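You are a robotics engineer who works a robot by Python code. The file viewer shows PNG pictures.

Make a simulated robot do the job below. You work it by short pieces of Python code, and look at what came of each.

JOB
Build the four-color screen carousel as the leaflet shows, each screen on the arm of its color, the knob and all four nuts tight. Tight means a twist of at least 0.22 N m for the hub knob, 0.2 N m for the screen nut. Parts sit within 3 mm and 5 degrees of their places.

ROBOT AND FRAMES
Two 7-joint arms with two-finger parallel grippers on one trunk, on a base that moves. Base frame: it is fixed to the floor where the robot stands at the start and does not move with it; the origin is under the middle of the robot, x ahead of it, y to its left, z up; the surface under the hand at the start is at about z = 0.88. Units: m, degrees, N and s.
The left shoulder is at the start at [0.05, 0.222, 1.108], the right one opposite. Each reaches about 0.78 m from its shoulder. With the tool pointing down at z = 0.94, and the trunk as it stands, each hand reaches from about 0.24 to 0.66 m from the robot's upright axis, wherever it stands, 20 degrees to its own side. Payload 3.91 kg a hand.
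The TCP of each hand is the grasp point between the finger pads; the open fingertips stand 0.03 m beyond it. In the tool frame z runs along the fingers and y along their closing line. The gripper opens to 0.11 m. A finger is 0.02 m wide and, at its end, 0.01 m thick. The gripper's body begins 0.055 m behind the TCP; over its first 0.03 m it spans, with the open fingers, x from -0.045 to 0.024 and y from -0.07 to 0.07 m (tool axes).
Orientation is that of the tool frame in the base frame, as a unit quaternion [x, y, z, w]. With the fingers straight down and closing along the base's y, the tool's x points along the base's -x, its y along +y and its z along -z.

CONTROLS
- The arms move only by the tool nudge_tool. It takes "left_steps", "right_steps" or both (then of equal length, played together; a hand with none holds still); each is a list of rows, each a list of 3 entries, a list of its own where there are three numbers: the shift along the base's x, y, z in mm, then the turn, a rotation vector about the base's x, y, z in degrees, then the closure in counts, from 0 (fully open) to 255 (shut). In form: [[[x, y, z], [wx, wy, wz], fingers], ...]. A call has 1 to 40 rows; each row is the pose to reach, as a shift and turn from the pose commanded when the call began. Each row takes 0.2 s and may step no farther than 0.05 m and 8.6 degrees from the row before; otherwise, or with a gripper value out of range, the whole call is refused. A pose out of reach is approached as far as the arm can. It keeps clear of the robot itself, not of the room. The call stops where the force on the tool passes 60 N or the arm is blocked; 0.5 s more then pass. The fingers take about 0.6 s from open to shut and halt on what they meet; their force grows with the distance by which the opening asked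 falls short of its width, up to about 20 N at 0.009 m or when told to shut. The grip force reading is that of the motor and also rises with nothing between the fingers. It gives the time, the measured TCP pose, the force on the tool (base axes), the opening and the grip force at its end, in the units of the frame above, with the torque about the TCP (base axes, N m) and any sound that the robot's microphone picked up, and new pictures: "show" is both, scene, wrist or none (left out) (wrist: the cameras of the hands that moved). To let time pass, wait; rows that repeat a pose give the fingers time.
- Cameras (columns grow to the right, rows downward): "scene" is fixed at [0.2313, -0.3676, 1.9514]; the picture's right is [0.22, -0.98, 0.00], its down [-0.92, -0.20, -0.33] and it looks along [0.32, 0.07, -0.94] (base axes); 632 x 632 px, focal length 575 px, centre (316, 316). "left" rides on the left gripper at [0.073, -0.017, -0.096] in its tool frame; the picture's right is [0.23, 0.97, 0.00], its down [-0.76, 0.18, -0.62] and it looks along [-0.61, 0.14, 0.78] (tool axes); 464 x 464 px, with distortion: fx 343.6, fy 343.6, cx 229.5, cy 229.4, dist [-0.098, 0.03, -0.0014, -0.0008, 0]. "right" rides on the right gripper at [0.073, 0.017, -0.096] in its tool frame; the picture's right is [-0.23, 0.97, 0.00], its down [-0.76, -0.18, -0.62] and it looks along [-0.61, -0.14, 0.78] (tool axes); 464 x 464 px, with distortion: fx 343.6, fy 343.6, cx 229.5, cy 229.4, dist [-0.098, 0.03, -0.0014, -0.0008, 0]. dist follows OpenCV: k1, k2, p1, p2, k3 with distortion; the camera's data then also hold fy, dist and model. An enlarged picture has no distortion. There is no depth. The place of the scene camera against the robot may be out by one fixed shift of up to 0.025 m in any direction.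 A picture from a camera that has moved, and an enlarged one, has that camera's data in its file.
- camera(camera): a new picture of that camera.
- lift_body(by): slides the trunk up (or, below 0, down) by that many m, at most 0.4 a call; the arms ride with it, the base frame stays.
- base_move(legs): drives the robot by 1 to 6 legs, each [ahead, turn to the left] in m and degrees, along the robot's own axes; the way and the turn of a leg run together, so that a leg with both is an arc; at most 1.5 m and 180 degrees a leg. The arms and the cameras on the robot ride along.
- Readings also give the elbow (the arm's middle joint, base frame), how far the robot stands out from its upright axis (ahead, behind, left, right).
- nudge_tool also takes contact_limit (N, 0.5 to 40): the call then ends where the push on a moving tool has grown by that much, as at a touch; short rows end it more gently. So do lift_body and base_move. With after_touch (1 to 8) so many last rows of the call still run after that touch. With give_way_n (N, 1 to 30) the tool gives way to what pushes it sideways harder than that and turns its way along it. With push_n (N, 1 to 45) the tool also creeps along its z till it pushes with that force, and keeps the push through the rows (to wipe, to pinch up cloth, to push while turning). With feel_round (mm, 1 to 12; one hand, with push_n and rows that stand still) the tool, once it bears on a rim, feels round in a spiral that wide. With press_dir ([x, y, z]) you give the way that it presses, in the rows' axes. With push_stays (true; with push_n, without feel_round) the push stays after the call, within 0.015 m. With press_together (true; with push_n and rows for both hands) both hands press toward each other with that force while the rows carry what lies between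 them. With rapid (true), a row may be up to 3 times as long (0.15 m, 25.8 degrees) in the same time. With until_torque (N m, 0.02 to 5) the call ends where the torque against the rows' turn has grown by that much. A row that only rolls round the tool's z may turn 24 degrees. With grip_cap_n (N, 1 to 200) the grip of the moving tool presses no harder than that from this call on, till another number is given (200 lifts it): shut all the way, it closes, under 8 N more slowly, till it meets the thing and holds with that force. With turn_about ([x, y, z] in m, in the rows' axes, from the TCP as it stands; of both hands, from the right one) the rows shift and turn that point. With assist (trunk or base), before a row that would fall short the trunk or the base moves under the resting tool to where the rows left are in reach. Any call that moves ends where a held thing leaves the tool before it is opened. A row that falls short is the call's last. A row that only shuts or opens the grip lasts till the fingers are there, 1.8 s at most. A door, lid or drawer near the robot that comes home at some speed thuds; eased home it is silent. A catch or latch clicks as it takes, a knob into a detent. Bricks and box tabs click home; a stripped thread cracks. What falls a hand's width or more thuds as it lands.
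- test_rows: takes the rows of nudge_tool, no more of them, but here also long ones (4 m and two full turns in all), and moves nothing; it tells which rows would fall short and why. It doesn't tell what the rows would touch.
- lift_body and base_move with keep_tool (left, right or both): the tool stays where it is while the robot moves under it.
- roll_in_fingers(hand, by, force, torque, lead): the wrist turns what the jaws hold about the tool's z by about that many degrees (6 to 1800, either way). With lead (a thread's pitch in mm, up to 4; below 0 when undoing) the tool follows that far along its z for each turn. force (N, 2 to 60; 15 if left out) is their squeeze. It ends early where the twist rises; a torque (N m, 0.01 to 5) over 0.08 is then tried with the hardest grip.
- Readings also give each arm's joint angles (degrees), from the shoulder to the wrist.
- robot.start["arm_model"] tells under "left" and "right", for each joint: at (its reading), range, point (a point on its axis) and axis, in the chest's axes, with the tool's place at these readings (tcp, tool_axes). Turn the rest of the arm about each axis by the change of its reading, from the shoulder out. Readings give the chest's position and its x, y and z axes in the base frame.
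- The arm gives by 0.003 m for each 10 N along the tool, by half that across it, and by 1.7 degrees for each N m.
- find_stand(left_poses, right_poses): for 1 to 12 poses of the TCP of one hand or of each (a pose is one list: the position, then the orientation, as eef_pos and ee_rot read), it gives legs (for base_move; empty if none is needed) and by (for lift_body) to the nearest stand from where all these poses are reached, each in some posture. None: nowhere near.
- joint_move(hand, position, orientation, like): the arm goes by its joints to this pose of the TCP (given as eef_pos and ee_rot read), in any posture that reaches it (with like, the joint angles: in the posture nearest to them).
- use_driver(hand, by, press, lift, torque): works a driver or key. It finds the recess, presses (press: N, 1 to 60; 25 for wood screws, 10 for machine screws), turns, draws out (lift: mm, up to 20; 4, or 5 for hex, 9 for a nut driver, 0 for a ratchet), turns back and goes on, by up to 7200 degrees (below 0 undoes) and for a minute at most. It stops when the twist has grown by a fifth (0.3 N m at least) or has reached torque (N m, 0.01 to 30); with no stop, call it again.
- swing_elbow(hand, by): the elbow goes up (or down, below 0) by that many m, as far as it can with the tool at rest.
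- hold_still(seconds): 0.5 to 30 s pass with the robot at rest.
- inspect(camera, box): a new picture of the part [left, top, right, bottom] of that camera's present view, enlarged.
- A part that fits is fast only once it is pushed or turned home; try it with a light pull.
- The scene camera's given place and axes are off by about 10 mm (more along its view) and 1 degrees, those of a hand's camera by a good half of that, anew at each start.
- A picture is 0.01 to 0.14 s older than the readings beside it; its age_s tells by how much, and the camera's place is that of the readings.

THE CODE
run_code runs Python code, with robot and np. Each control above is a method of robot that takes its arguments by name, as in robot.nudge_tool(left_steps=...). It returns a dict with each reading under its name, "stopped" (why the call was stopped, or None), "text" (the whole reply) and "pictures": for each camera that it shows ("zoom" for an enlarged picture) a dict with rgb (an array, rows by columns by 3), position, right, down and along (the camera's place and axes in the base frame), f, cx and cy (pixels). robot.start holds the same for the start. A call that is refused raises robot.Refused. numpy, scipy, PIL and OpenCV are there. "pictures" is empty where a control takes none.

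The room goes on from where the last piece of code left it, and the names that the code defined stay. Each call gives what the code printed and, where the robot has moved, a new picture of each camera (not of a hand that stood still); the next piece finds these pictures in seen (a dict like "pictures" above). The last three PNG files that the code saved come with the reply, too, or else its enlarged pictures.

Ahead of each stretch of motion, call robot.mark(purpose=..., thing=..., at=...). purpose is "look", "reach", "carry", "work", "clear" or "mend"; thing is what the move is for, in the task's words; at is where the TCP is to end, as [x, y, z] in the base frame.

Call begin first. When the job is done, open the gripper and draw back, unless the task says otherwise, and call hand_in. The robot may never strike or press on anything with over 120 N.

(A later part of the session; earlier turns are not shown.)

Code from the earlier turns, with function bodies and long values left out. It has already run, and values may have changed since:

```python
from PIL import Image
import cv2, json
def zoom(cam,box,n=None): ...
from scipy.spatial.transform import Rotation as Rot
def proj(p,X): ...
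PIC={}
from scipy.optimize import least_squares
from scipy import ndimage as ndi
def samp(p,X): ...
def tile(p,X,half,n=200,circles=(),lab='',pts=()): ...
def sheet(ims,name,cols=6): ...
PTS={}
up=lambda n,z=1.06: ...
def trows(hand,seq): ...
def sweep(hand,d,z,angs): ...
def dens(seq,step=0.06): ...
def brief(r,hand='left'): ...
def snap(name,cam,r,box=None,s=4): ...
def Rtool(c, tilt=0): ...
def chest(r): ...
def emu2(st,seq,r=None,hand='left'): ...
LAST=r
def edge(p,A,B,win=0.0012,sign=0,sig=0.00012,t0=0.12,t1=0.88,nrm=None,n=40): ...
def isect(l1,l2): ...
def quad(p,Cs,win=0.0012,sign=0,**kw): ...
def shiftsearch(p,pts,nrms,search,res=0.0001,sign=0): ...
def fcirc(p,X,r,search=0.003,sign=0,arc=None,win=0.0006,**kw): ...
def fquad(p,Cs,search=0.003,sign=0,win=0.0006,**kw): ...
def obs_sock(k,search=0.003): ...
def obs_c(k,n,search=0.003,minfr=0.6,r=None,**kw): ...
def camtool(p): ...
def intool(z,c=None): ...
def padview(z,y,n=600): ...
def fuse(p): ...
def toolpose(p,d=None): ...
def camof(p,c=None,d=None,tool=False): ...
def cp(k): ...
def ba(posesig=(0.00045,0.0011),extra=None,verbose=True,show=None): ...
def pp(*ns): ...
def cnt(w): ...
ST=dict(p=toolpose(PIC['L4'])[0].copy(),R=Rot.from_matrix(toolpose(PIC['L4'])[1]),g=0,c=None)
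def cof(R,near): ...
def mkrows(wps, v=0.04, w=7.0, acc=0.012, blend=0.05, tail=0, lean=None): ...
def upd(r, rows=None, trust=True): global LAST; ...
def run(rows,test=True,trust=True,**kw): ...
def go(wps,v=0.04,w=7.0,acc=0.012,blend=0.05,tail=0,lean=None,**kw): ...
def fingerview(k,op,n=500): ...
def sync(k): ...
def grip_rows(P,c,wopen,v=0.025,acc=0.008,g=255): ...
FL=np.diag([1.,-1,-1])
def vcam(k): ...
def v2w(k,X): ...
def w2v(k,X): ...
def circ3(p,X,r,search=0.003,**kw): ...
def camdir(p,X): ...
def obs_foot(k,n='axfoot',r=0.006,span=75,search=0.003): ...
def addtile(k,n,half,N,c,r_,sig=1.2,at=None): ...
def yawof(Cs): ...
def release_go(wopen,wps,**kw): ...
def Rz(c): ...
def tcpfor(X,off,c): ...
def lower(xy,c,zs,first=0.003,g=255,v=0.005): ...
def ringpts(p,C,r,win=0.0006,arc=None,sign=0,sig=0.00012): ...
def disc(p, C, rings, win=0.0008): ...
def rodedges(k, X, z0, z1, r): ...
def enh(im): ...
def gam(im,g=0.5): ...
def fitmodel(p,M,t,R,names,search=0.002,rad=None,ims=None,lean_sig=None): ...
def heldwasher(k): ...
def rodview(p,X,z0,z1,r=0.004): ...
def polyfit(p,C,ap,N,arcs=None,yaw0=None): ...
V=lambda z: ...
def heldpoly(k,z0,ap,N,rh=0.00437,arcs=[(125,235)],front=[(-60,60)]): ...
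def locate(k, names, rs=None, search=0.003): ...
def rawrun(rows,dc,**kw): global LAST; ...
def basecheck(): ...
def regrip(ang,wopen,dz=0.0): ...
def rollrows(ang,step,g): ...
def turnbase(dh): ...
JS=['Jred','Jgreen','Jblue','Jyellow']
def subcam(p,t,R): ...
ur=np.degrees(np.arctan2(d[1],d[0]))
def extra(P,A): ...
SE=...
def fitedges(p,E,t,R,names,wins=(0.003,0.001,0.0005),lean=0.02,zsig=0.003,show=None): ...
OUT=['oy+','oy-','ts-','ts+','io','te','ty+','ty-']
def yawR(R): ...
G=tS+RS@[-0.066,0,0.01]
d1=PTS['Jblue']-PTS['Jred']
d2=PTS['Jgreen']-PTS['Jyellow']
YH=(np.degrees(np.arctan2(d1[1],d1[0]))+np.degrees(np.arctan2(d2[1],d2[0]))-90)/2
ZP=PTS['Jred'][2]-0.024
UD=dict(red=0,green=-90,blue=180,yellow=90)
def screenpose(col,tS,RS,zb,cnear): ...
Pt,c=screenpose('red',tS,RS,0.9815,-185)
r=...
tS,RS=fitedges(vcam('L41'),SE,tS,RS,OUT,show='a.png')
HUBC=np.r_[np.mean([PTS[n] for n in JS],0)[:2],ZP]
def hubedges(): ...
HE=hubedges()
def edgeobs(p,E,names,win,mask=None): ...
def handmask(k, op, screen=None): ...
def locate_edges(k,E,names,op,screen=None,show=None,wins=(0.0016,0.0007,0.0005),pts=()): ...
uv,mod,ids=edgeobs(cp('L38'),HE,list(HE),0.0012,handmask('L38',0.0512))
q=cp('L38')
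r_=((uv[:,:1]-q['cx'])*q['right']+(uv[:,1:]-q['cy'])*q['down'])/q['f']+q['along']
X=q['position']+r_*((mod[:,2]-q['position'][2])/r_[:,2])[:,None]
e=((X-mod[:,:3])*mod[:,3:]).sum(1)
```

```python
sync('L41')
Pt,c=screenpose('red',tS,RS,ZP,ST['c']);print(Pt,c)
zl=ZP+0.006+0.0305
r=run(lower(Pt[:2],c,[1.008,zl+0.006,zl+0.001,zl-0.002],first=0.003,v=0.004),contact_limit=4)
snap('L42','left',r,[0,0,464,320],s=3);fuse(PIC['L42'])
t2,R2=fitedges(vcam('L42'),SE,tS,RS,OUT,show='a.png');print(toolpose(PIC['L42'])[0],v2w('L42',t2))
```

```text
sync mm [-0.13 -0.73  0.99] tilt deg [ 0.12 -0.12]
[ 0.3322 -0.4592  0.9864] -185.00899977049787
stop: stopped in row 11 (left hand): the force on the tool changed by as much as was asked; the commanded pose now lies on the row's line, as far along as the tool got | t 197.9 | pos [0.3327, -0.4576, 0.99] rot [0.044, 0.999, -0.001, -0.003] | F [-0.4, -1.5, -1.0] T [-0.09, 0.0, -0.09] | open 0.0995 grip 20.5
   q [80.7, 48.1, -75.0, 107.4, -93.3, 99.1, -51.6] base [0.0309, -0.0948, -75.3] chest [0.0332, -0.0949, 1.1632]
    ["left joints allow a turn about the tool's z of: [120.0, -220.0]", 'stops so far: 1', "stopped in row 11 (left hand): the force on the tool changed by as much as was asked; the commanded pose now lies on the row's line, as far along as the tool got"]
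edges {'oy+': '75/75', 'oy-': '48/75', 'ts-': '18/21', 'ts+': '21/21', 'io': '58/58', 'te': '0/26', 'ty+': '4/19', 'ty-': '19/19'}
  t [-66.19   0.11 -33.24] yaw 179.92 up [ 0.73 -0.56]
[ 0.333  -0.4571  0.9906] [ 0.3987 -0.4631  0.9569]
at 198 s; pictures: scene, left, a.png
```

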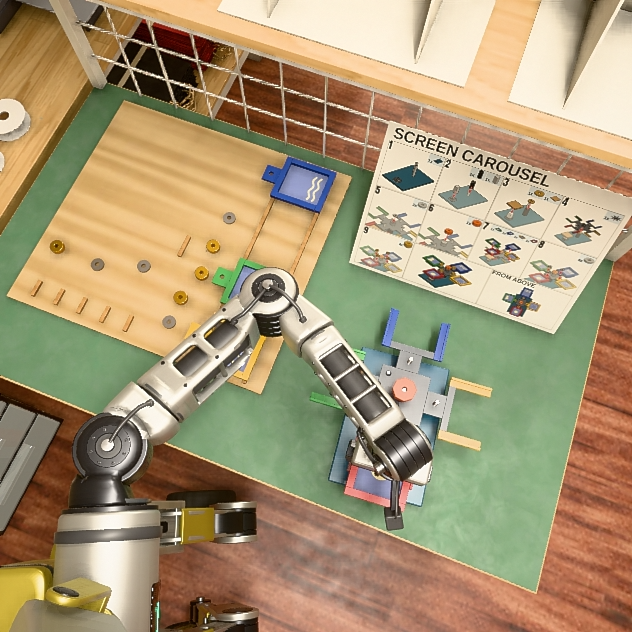

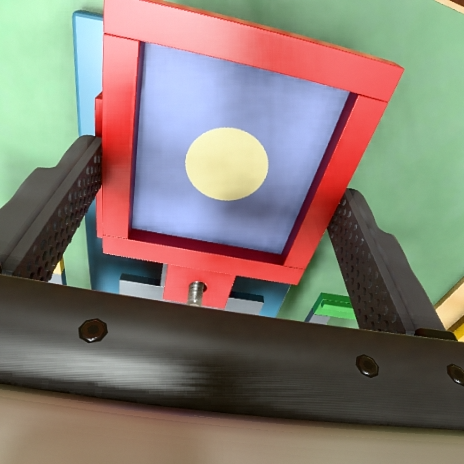

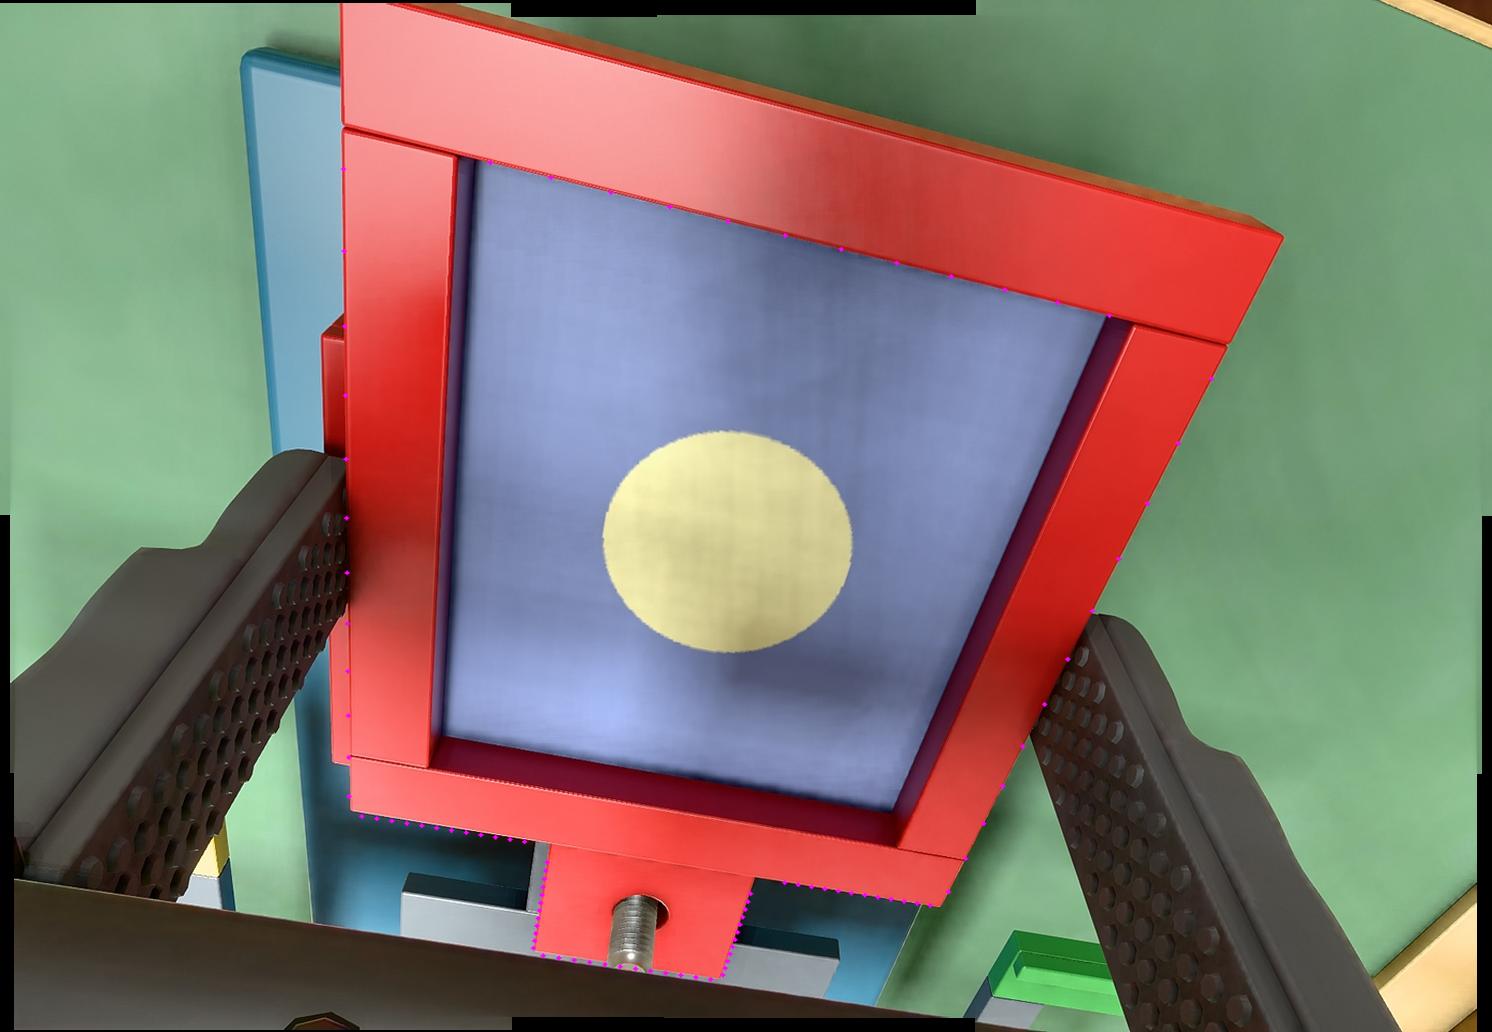

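```python
t2,R2=fitedges(vcam('L42'),SE,tS,RS,OUT+['it'],wins=(0.0006,0.0005))
locate_edges('L42',HE,['rpl+','rpl-','gpl+','ypl-','rarm+','gcbr+','ycbr-','ycb-','gcbo'],0.0995,(tS,RS),show='a.png',wins=(0.001,0.0006,0.0005))
sheet([tile(cp(k),PTS['b3'],0.008,300,pts=[PTS['b3']]) for k in['L11','L42']]+[tile(vcam('L42'),tS+[0,0,0.006],0.008,300,[(tS,0.0049)]),tile(vcam('L42'),[0.017,0.053,-0.034],0.008,300)],'b.png')
print(w2v('L42',PTS['Jred']),tS,toolpose(PIC['L42'])[0],w2v('L42',HUBC+Rz(YH)@[-0.15,0,0]))
```

```text
edges {'oy+': '75/75', 'oy-': '48/75', 'ts-': '21/21', 'ts+': '21/21', 'io': '58/58', 'te': '16/26', 'ty+': '19/19', 'ty-': '19/19', 'it': '39/58'}
  t [-66.15   0.07 -33.69] yaw -179.99 up [ 0.45 -0.01]
locate {'rpl+': '0.08(16)', 'rpl-': '0.04(13)', 'gpl+': '0.11(4)', 'ypl-': '-0.12(4)', 'rarm+': '-0.04(13)', 'gcbr+': '0.03(10)', 'gcbo': '-0.09(1)'} d [-0.53 -0.82  0.09] [-0.    0.   -0.04]
[-0.066   0.0012 -0.0141] [-0.0661  0.0001 -0.0342] [ 0.3325 -0.458   0.9907] [ 0.0238  0.0013 -0.0387]
at 198 s; pictures: a.png, b.png
```

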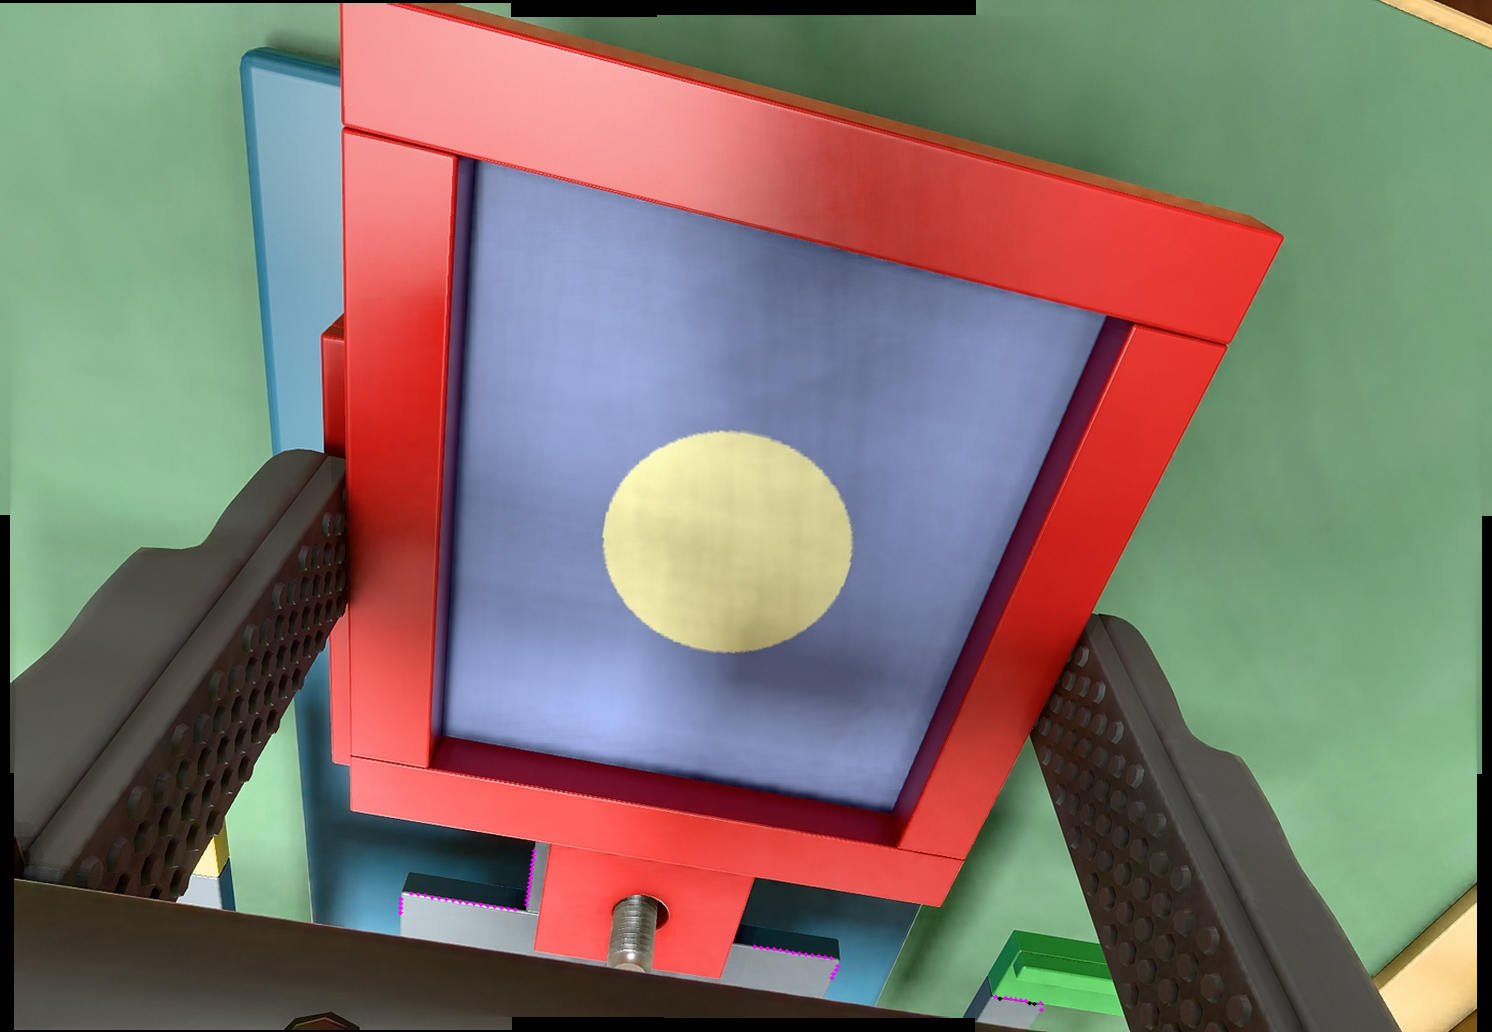

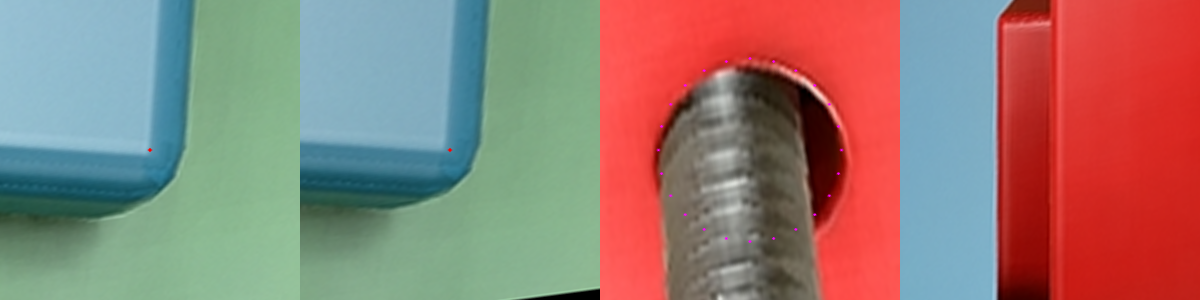

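```python
sync('L42');d=Rz(ST['c'])@[0.0001,0.0012,0]*1000
rows=[[[d[0],d[1],0.6],[0,0,0],255]]+[[[d[0],d[1],z],[0,0,0],255] for z in[0,-1.5,-3,-4.2,-5.2]]
r=run(rows,contact_limit=4)
snap('L43','left',r,[0,0,464,320],s=3);fuse(PIC['L43'])
t2,R2=fitedges(vcam('L43'),SE,t2,R2,OUT+['it'],wins=(0.0006,0.0005))
locate_edges('L43',HE,['rpl+','rpl-','gpl+','ypl-','rarm+','gcbr+','ycbr-','ycb-','gcbo'],0.0995,(tS,RS),show='a.png',wins=(0.001,0.0006,0.0005))
print(toolpose(PIC['L43'])[0],v2w('L43',t2),PTS['Jred'],ZP)
```

```text
sync mm [-0.25 -0.35  0.68] tilt deg [-0.4  -0.07]
   reading-expected mm [ 0.4 -0.7  1.2] deg [ 0.08 -0.06  0.19]
stop: None | t 199.3 | pos [0.3326, -0.4598, 0.9867] rot [0.043, 0.999, 0.0, -0.003] | F [0.9, -0.1, 2.6] T [0.03, -0.08, 0.02] | open 0.0995 grip 20.3
   q [80.3, 47.8, -75.3, 107.0, -93.9, 98.9, -51.5] base [0.0309, -0.0948, -75.3] chest [0.0331, -0.0946, 1.1634]
    ["left joints allow a turn about the tool's z of: [120.0, -220.0]", 'stops so far: 1']
edges {'oy+': '65/75', 'oy-': '42/75', 'ts-': '21/21', 'ts+': '21/21', 'io': '58/58', 'te': '12/25', 'ty+': '3/19', 'ty-': '19/19', 'it': '47/58'}
  t [-66.15  -0.   -33.65] yaw -179.96 up [0.48 0.02]
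locate {'rpl+': '0.13(16)', 'rpl-': '0.11(15)'} d [-0.03  0.   -0.05] [ 0.02 -0.   -0.02]
[ 0.3325 -0.4594  0.9867] [ 0.3982 -0.4651  0.9527] [ 0.398  -0.465   0.9761] 0.9521466436062669
at 199 s; pictures: scene, left, a.png
```

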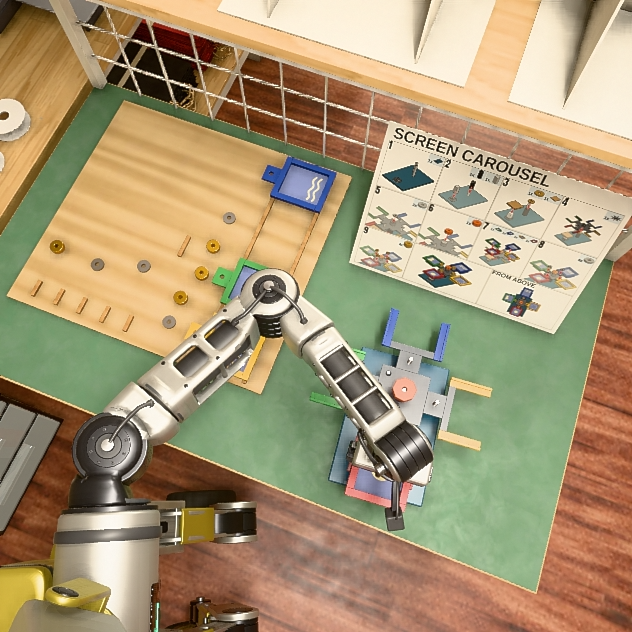

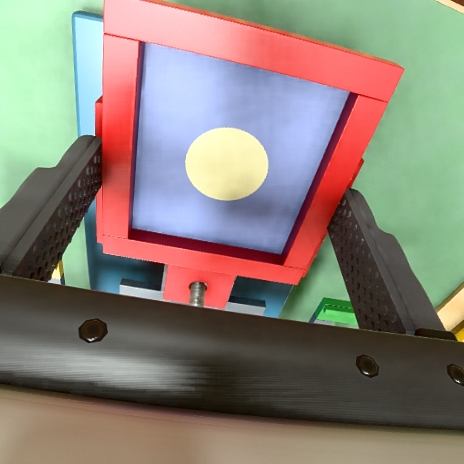

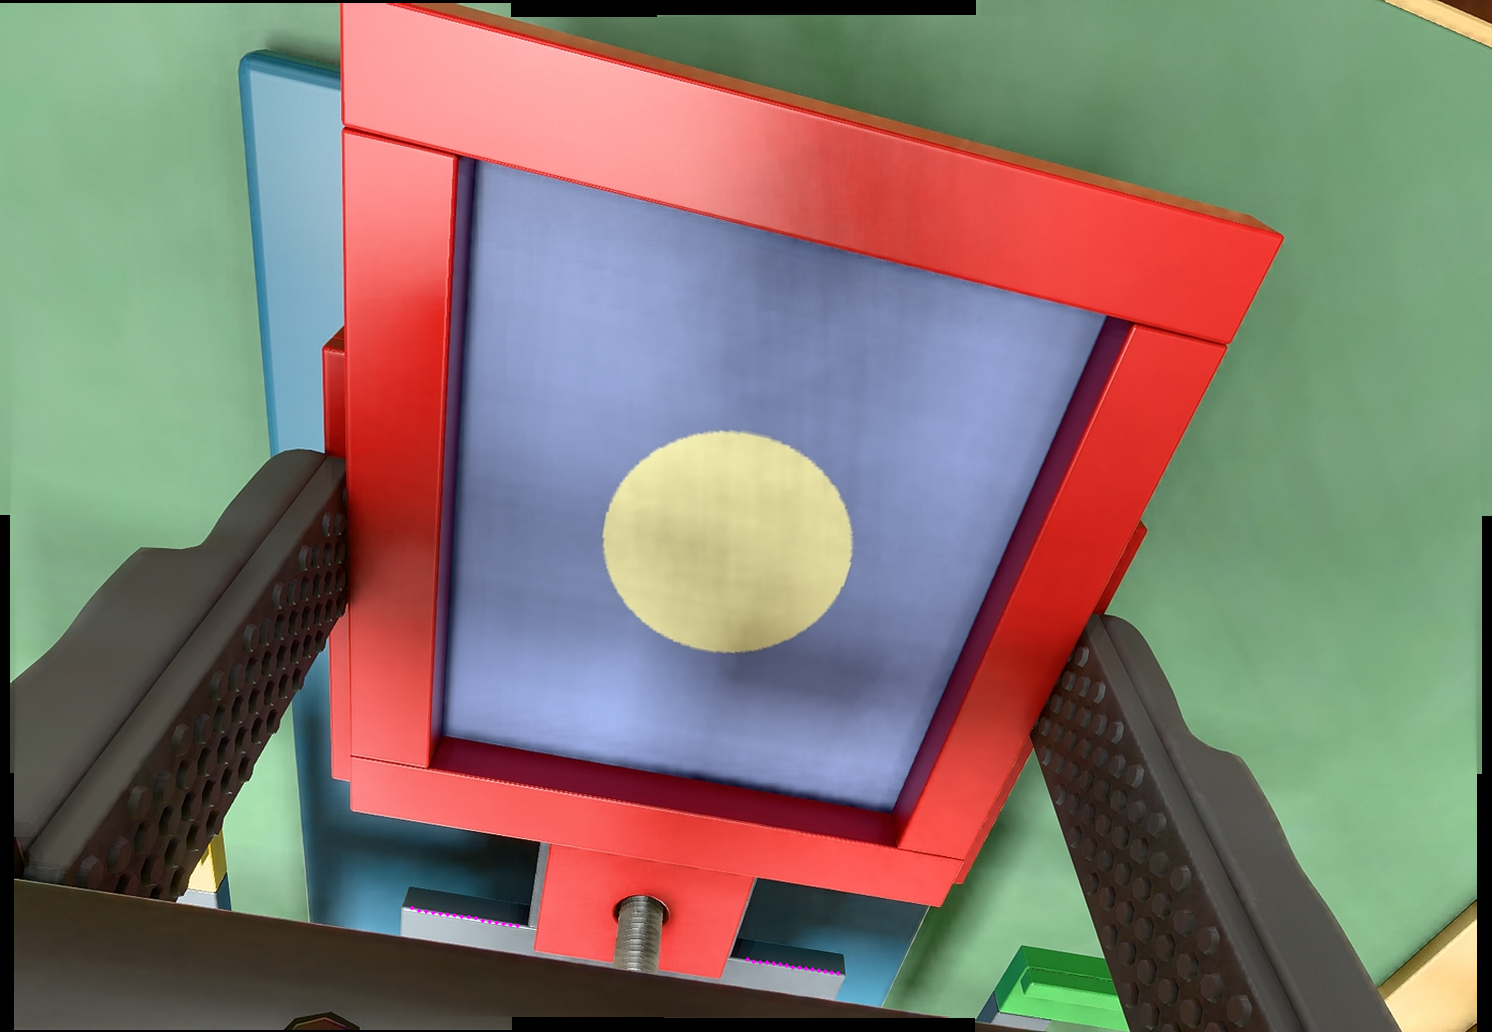

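```python
sync('L43')
def let_go(wopen,ztop,thing):
    robot.mark(purpose='clear',thing=thing,at=[float(ST['p'][0]),float(ST['p'][1]),ztop])
    g=cnt(wopen);ST['g']=g
    return run([[[0,0,0.6],[0,0,0],g]]+mkrows([((ST['p'][0],ST['p'][1],ztop),ST['c'],g)]))
r=let_go(0.1101,1.035,'red screen')
snap('L44','left',r,[0,0,464,320],s=2)
G=PTS['tyellow']+Rz(80.75)@[-0.066,0,0]
robot.mark(purpose='reach',thing='yellow screen',at=[G[0],G[1],0.928])
r=go([((0.36,-0.41,1.055),-175,0),((0.48,-0.23,1.02),-115,0),((G[0],G[1],0.965),-99.25,0)],blend=0.08,w=8)
snap('L45','left',r,[0,0,464,320],s=3);locate('L45',['tyellow','w4','n4'])
tS,RS=fitedges(cp('L45'),SE,PTS['tyellow']-[0,0,0.006],Rz(80.75),OUT,lean=0.001,zsig=0.0003,show='a.png')
fitedges(cp('L44'),SE,np.r_[PTS['Jred'][:2],ZP],Rz(YH),['oy+','oy-','ts-','ts+','io','te','ty-'],wins=(0.001,0.0005),show='b.png');
```

```text
sync mm [ 0.15 -0.1   0.96] tilt deg [-0.34  0.07]
   reading-expected mm [ 1.1  0.  -1.2] deg [ 0.1  -0.23  0.15]
stop: None | t 201.0 | pos [0.3336, -0.4594, 1.0338] rot [0.042, 0.999, 0.001, 0.002] | F [0.7, 0.2, 0.9] T [0.0, 0.0, 0.01] | open 0.11 grip 0.0
   q [88.3, 47.1, -75.6, 105.5, -87.7, 103.2, -51.1] base [0.0309, -0.0948, -75.3] chest [0.0329, -0.0947, 1.1585]
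    ["left joints allow a turn about the tool's z of: [120.0, -220.0]", 'stops so far: 1']
rows 15
   reading-expected mm [-1.8  0.1 -0.6] deg [-0.01 -0.16  0.01]
stop: None | t 204.5 | pos [0.4951, -0.1411, 0.9644] rot [-0.648, 0.762, -0.001, 0.001] | F [1.1, -1.1, 0.1] T [0.01, -0.02, 0.03] | open 0.11 grip 0.1
   q [81.9, 129.8, -86.3, 139.2, -88.6, 84.4, -14.4] base [0.0309, -0.0948, -75.3] chest [0.0326, -0.0942, 1.1557]
    ["left joints allow a turn about the tool's z of: [150.0, -180.0]", 'stops so far: 1']
locate ['tyellow', 'w4', 'n4'] res px 0.3 d [-0.57 -0.55 -0.73] [-0.04  0.01  0.01]
edges {'oy+': '75/75', 'oy-': '75/75', 'ts-': '21/21', 'ts+': '21/21', 'io': '58/58', 'te': '26/26', 'ty+': '18/19', 'ty-': '19/19'}
  t [507.42 -76.29 893.37] yaw 80.49 up [-0.11 -0.02]
edges {'oy+': '54/75', 'oy-': '42/75', 'ts-': '21/21', 'ts+': '4/21', 'io': '48/58', 'te': '13/26', 'ty-': '18/19'}
  t [ 398.38 -464.26  952.48] yaw -5.06 up [-0.51  0.7 ]
at 204 s; pictures: scene, left, a.png, b.png
```

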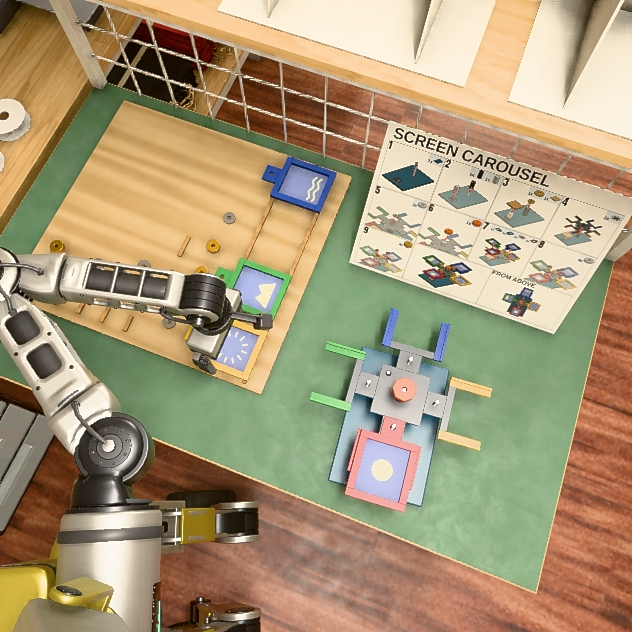

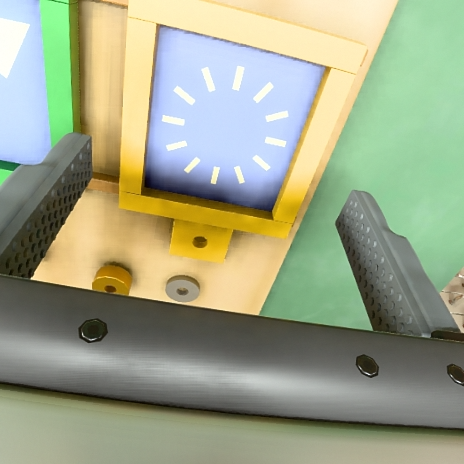

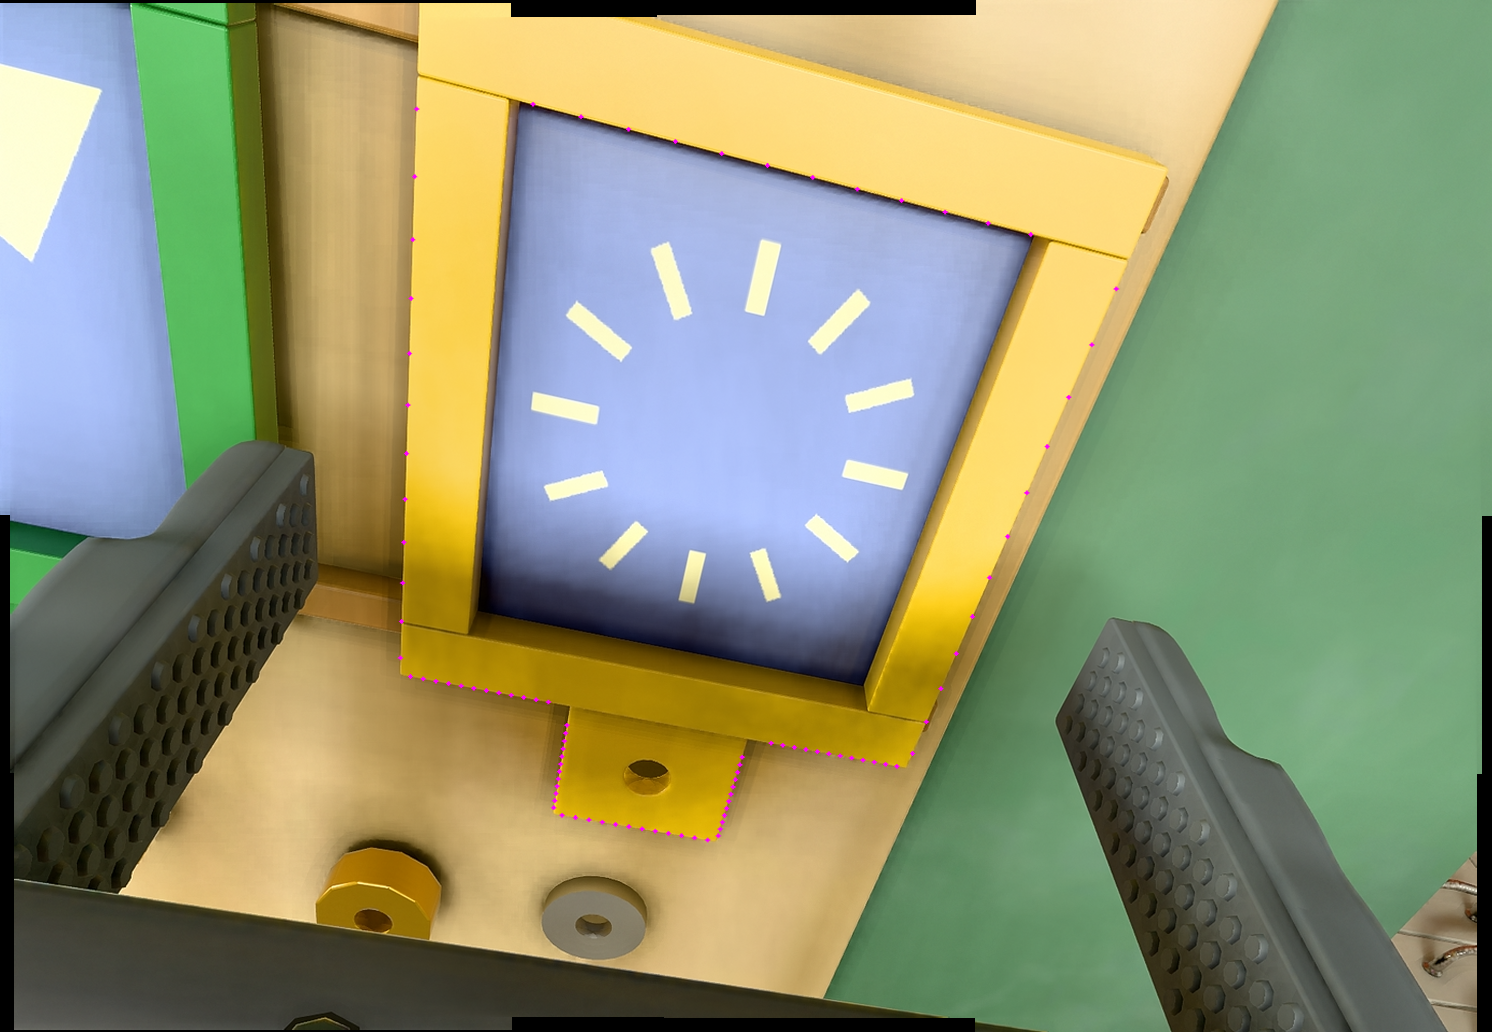

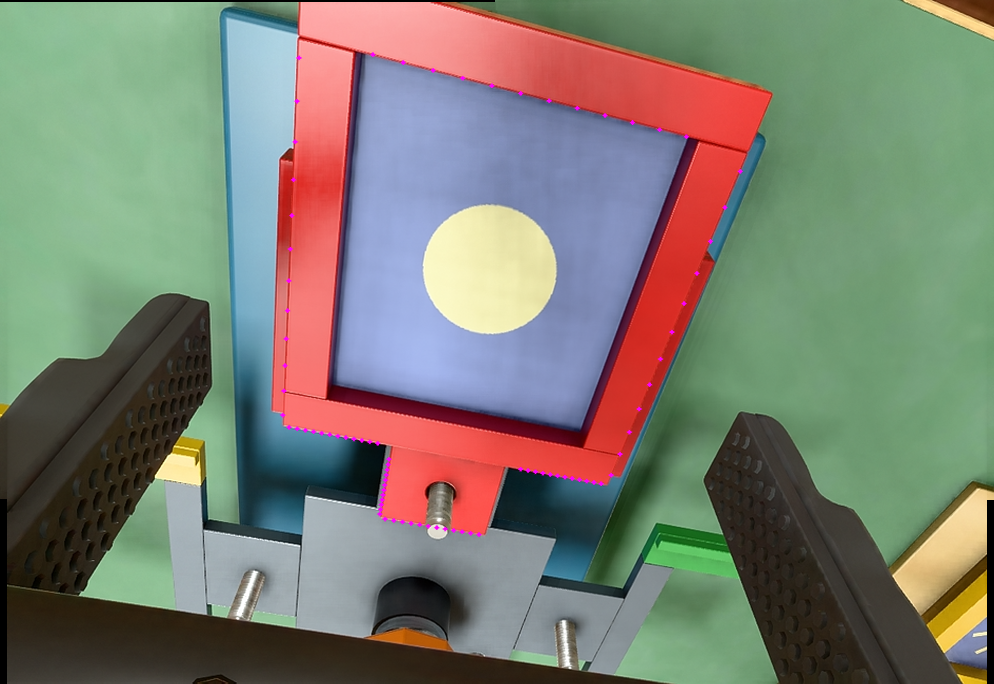

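```python
sync('L45')
def pickscreen(tS,RS,k,dz=-0.0003):
    G=tS+RS@[-0.066,0,0.01];c=yawR(RS)-180;c+=360*round((ST['c']-c)/360)
    r=run(grip_rows(np.r_[G[:2],G[2]-0.0055+0.0305+dz],c,0.1101,v=0.018,acc=0.006))
    assert abs(r['left_opening']-0.0995)<0.002
    snap(k,'left',r,[0,0,464,320],s=2);fuse(PIC[k])
    o=fitedges(vcam(k),SE,np.array([-0.066,0,-0.035]),Rz(180),OUT);sync(k);return o
tS,RS=pickscreen(tS,RS,'L46')
Pt,c=screenpose('yellow',tS,RS,0.9815,-95);print(Pt,c)
robot.mark(purpose='carry',thing='yellow screen onto the yellow arm',at=[Pt[0],Pt[1],0.987])
r=go([((ST['p'][0]+0.004,ST['p'][1]-0.008,1.02),ST['c'],255),((0.475,-0.36,1.062),c,255),((Pt[0],Pt[1]+0.004,1.062),c,255),(Pt,c,255)],blend=0.03,v=0.035,acc=0.008)
EXP=Pt.copy()
snap('L47','left',r,[0,0,464,320],s=3);fuse(PIC['L47'])
t2,R2=fitedges(vcam('L47'),SE,tS,RS,OUT,wins=(0.0006,0.0005))
locate_edges('L47',HE,[n for n in HE if n[0] in 'b' and 'lip' not in n]+['rpl+','rpl0'],0.0995,(tS,RS),show='a.png')
print(w2v('L47',PTS['Jyellow']),tS,toolpose(PIC['L47'])[0]-EXP)
```

```text
sync mm [-0.91  0.12 -0.61] tilt deg [ 0.1 -0.1]
   reading-expected mm [ 1.2 -0.5 -0.2] deg [ 0.07 -0.09  0.27]
stop: None | t 206.6 | pos [0.4977, -0.1419, 0.9278] rot [-0.648, 0.762, 0.0, 0.001] | F [-0.6, 0.5, -0.1] T [-0.02, 0.06, -0.05] | open 0.0994 grip 19.9
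   q [79.7, 128.0, -94.2, 137.9, -95.0, 77.1, -13.7] base [0.0309, -0.0948, -75.3] chest [0.0327, -0.0942, 1.1557]
    ["left joints allow a turn about the tool's z of: [160.0, -180.0]", 'stops so far: 1']
edges {'oy+': '74/75', 'oy-': '75/75', 'ts-': '21/21', 'ts+': '21/21', 'io': '58/58', 'te': '26/26', 'ty+': '18/19', 'ty-': '18/19'}
  t [-65.62   0.33 -34.32] yaw 179.84 up [ 0.03 -0.1 ]
sync mm [ 1.15  0.58 -0.42] tilt deg [0.02 0.08]
[ 0.4467 -0.5954  1.0158] -94.84896275320568
rows 21
   reading-expected mm [ 1.7 -1.   0.2] deg [ 0.25  0.23 -0.1 ]
stop: None | t 211.1 | pos [0.4484, -0.5964, 1.016] rot [-0.676, 0.737, 0.003, 0.0] | F [0.0, -0.5, -1.0] T [-0.01, 0.01, 0.01] | open 0.0994 grip 19.5
   q [90.3, 30.1, -78.2, 50.8, -97.3, 99.6, 0.7] base [0.0309, -0.0948, -75.3] chest [0.0331, -0.094, 1.1564]
    ["left joints allow a turn about the tool's z of: [170.0, -170.0]", 'stops so far: 1']
edges {'oy+': '75/75', 'oy-': '68/75', 'ts-': '21/21', 'ts+': '21/21', 'io': '58/58', 'te': '26/26', 'ty+': '19/19', 'ty-': '19/19'}
  t [-65.65   0.25 -34.25] yaw 179.86 up [ 0.06 -0.  ]
locate {'barm-': '0.02(24)', 'bpl-': '-0.28(10)', 'bcb-': '-0.08(7)', 'bpl0': '-0.16(11)', 'bcb0': '-0.12(11)', 'rpl+': '-0.00(9)', 'rpl0': '0.08(11)'} d [-0.28 -0.09  0.43] [0.01 0.02 0.02]
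[-0.0656  0.0001 -0.0406] [-0.0656  0.0003 -0.0343] [ 0.0004 -0.0001  0.0006]
at 211 s; pictures: scene, left, a.png
```

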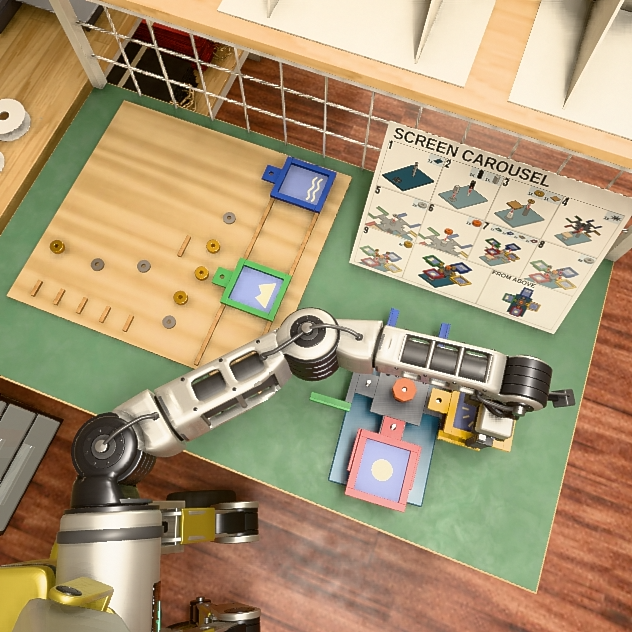

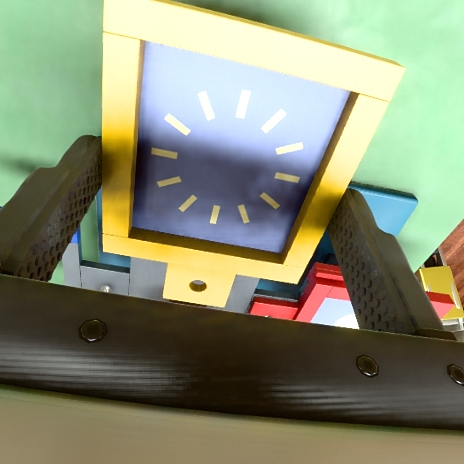

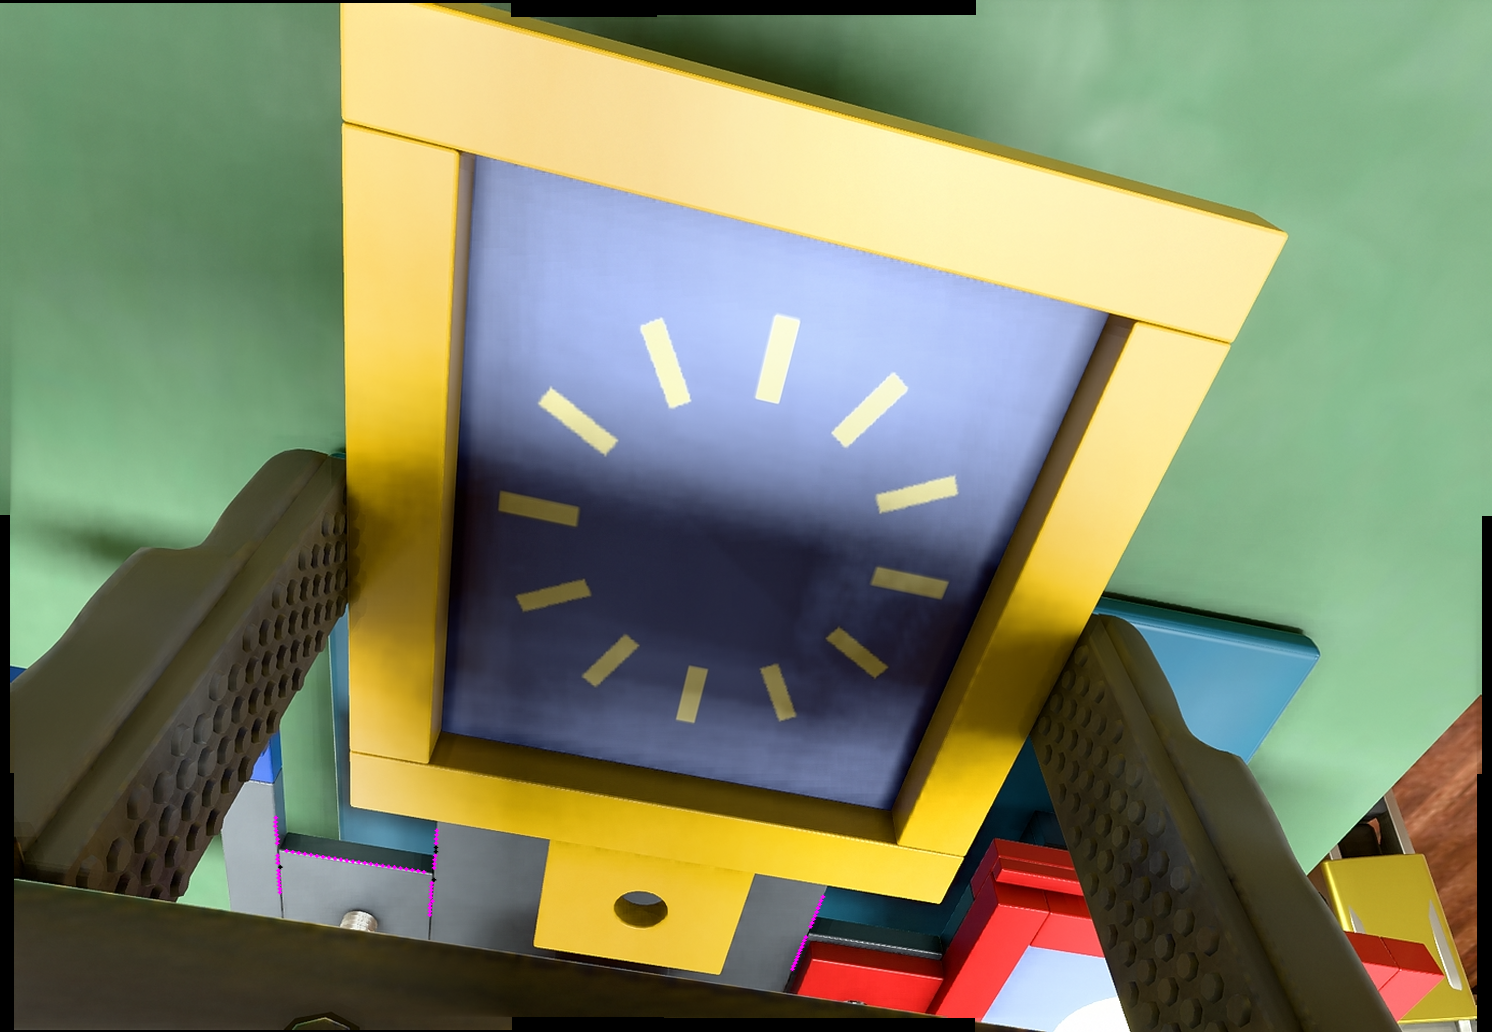

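```python
sync('L47')
def drop_rows(d,zs,dyaw=0.0,v=0.004,first=0.003):
    rows=[[[d[0]*1000,d[1]*1000,-first*1000*0.6],[0,0,dyaw],255]];z=ST['p'][2]-first*0.6
    for zt in zs:
        n=max(1,int(np.ceil((z-zt)/v-1e-6)))
        for zz in np.linspace(z,zt,n+1)[1:]: rows.append([[d[0]*1000,d[1]*1000,(zz-ST['p'][2])*1000],[0,0,dyaw],255])
        z=zt
    return [[[round(float(x),3) for x in a],[round(float(x),3) for x in b],g] for a,b,g in rows]
def setscreen(col,k,t,R,carry=0.0):
    Pt,c=screenpose(col,t,R,ZP,ST['c']);d=Pt-ST['p'];print('shift',np.round(d*1000,2),'yaw',c-ST['c'])
    zl=max(Pt[2],ZP+0.0043+0.0305)
    r=run(drop_rows(d[:2]+carry,[zl+0.006,zl+0.001,zl-0.0015],c-ST['c']),contact_limit=4)
    snap(k,'left',r,[0,0,464,320],s=2);fuse(PIC[k]);Image.fromarray(PIC[k]['rgb']).save('a.png')
    print('screen bottom over seat mm',(v2w(k,t)[2]-ZP)*1000,'hole',(v2w(k,t)-PTS['J'+col])[:2]*1000);sync(k)
    return r
r=setscreen('yellow','L48',t2,R2)
```

```text
sync mm [-0.6   0.48  0.51] tilt deg [-0.25  0.21]
shift [ -0.38   0.09 -30.05] yaw -0.024534680223069927
   reading-expected mm [1.4 0.3 0.3] deg [-0.14 -0.34  0.09]
stop: None | t 213.4 | pos [0.4481, -0.5951, 0.9857] rot [-0.677, 0.736, 0.0, 0.001] | F [0.3, -0.3, 2.3] T [-0.05, -0.01, 0.06] | open 0.0994 grip 20.6
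   q [87.2, 30.8, -78.7, 52.2, -98.0, 96.4, 1.3] base [0.0309, -0.0948, -75.3] chest [0.0327, -0.0936, 1.1564]
    ["left joints allow a turn about the tool's z of: [170.0, -170.0]", 'stops so far: 1']
screen bottom over seat mm 0.027839465444601252 hole [0.925 0.04 ]
sync mm [ 0.59 -0.05  0.89] tilt deg [0.05 0.01]
at 213 s; pictures: scene, left, a.png
```

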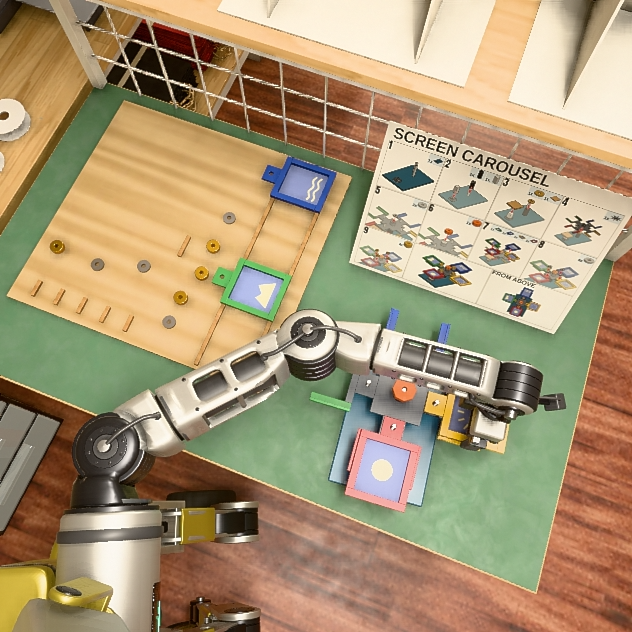

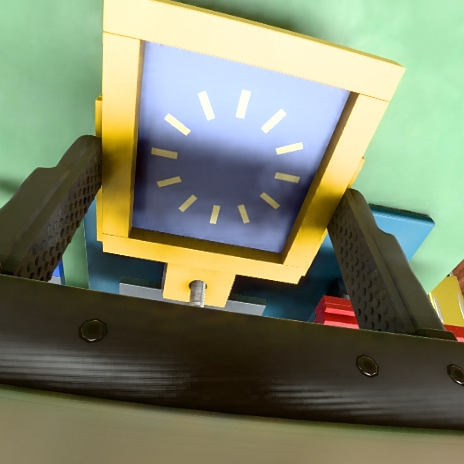

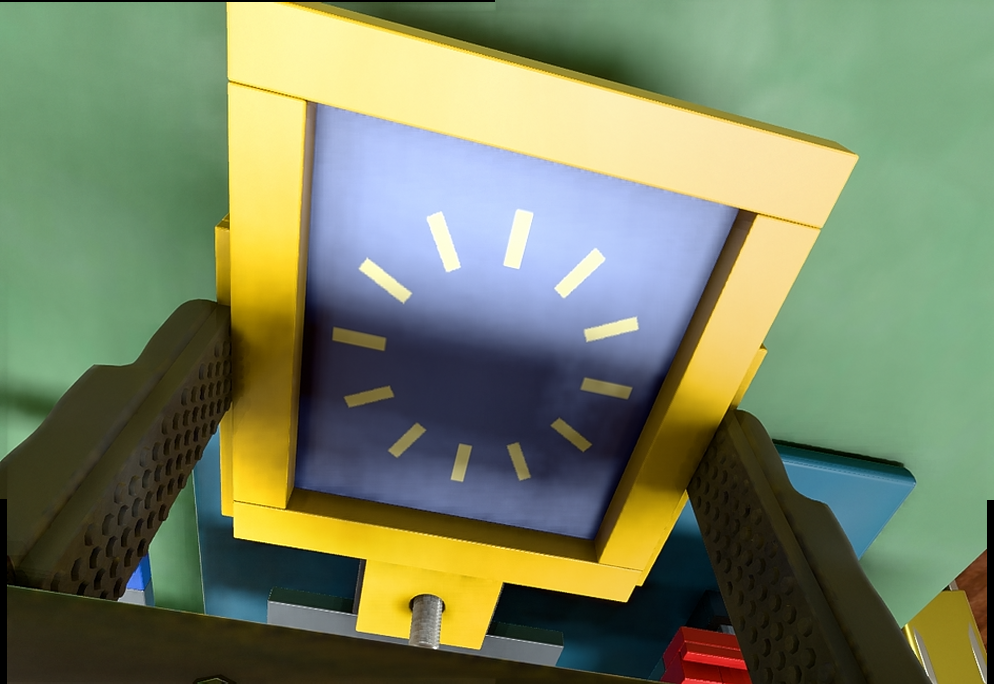

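```python
import inspect as _i
a=robot.camera(camera='scene');Image.fromarray(a['pictures']['scene']['rgb']).save('a.png')
b=robot.camera(camera='left');Image.fromarray(b['pictures']['left']['rgb']).save('b.png')
z=zoom('scene',[60,130,500,570]);Image.fromarray(z['rgb']).save('c.png')
print(LAST['text'])
```

```text
clock: 213.4
left_eef_pos: [0.4481, -0.5951, 0.9857]
left_ee_rot: [-0.677, 0.736, 0.0, 0.001]
left_force: [0.3, -0.3, 2.3]
left_ft_torque: [-0.05, -0.01, 0.06]
left_opening: 0.0994
left_grip_force: 20.6
left_joint angles: [87.2, 30.8, -78.7, 52.2, -98.0, 96.4, 1.3]
left_elbow: [0.4582, -0.3055, 1.1483]
right_eef_pos: [-0.187, -0.5032, 1.2655]
right_ee_rot: [0.612, 0.791, 0.0, 0.001]
right_force: [0.0, -0.4, 0.0]
right_ft_torque: [0.0, 0.02, 0.01]
right_opening: 0.1102
right_grip_force: 0.0
right_joint angles: [-6.7, 133.5, 34.4, 94.2, -43.1, 105.1, -152.8]
right_elbow: [-0.3645, -0.2894, 1.3657]
left joints allow a turn about the tool's z of: [170.0, -170.0]
trunk travel left (down, up): [-0.397, 0.085]
robot x, y, heading: [0.0309, -0.0948, -75.3]
stands out: [0.69, 0.293, 0.421, 0.504]
chest position: [0.0327, -0.0936, 1.1564]
chest axes: [[0.2524, -0.9676, 0.0004], [0.9676, 0.2524, 0.0002], [-0.0003, 0.0004, 1.0]]
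stops so far: 1
at 213 s; pictures: a.png, b.png, c.png
```

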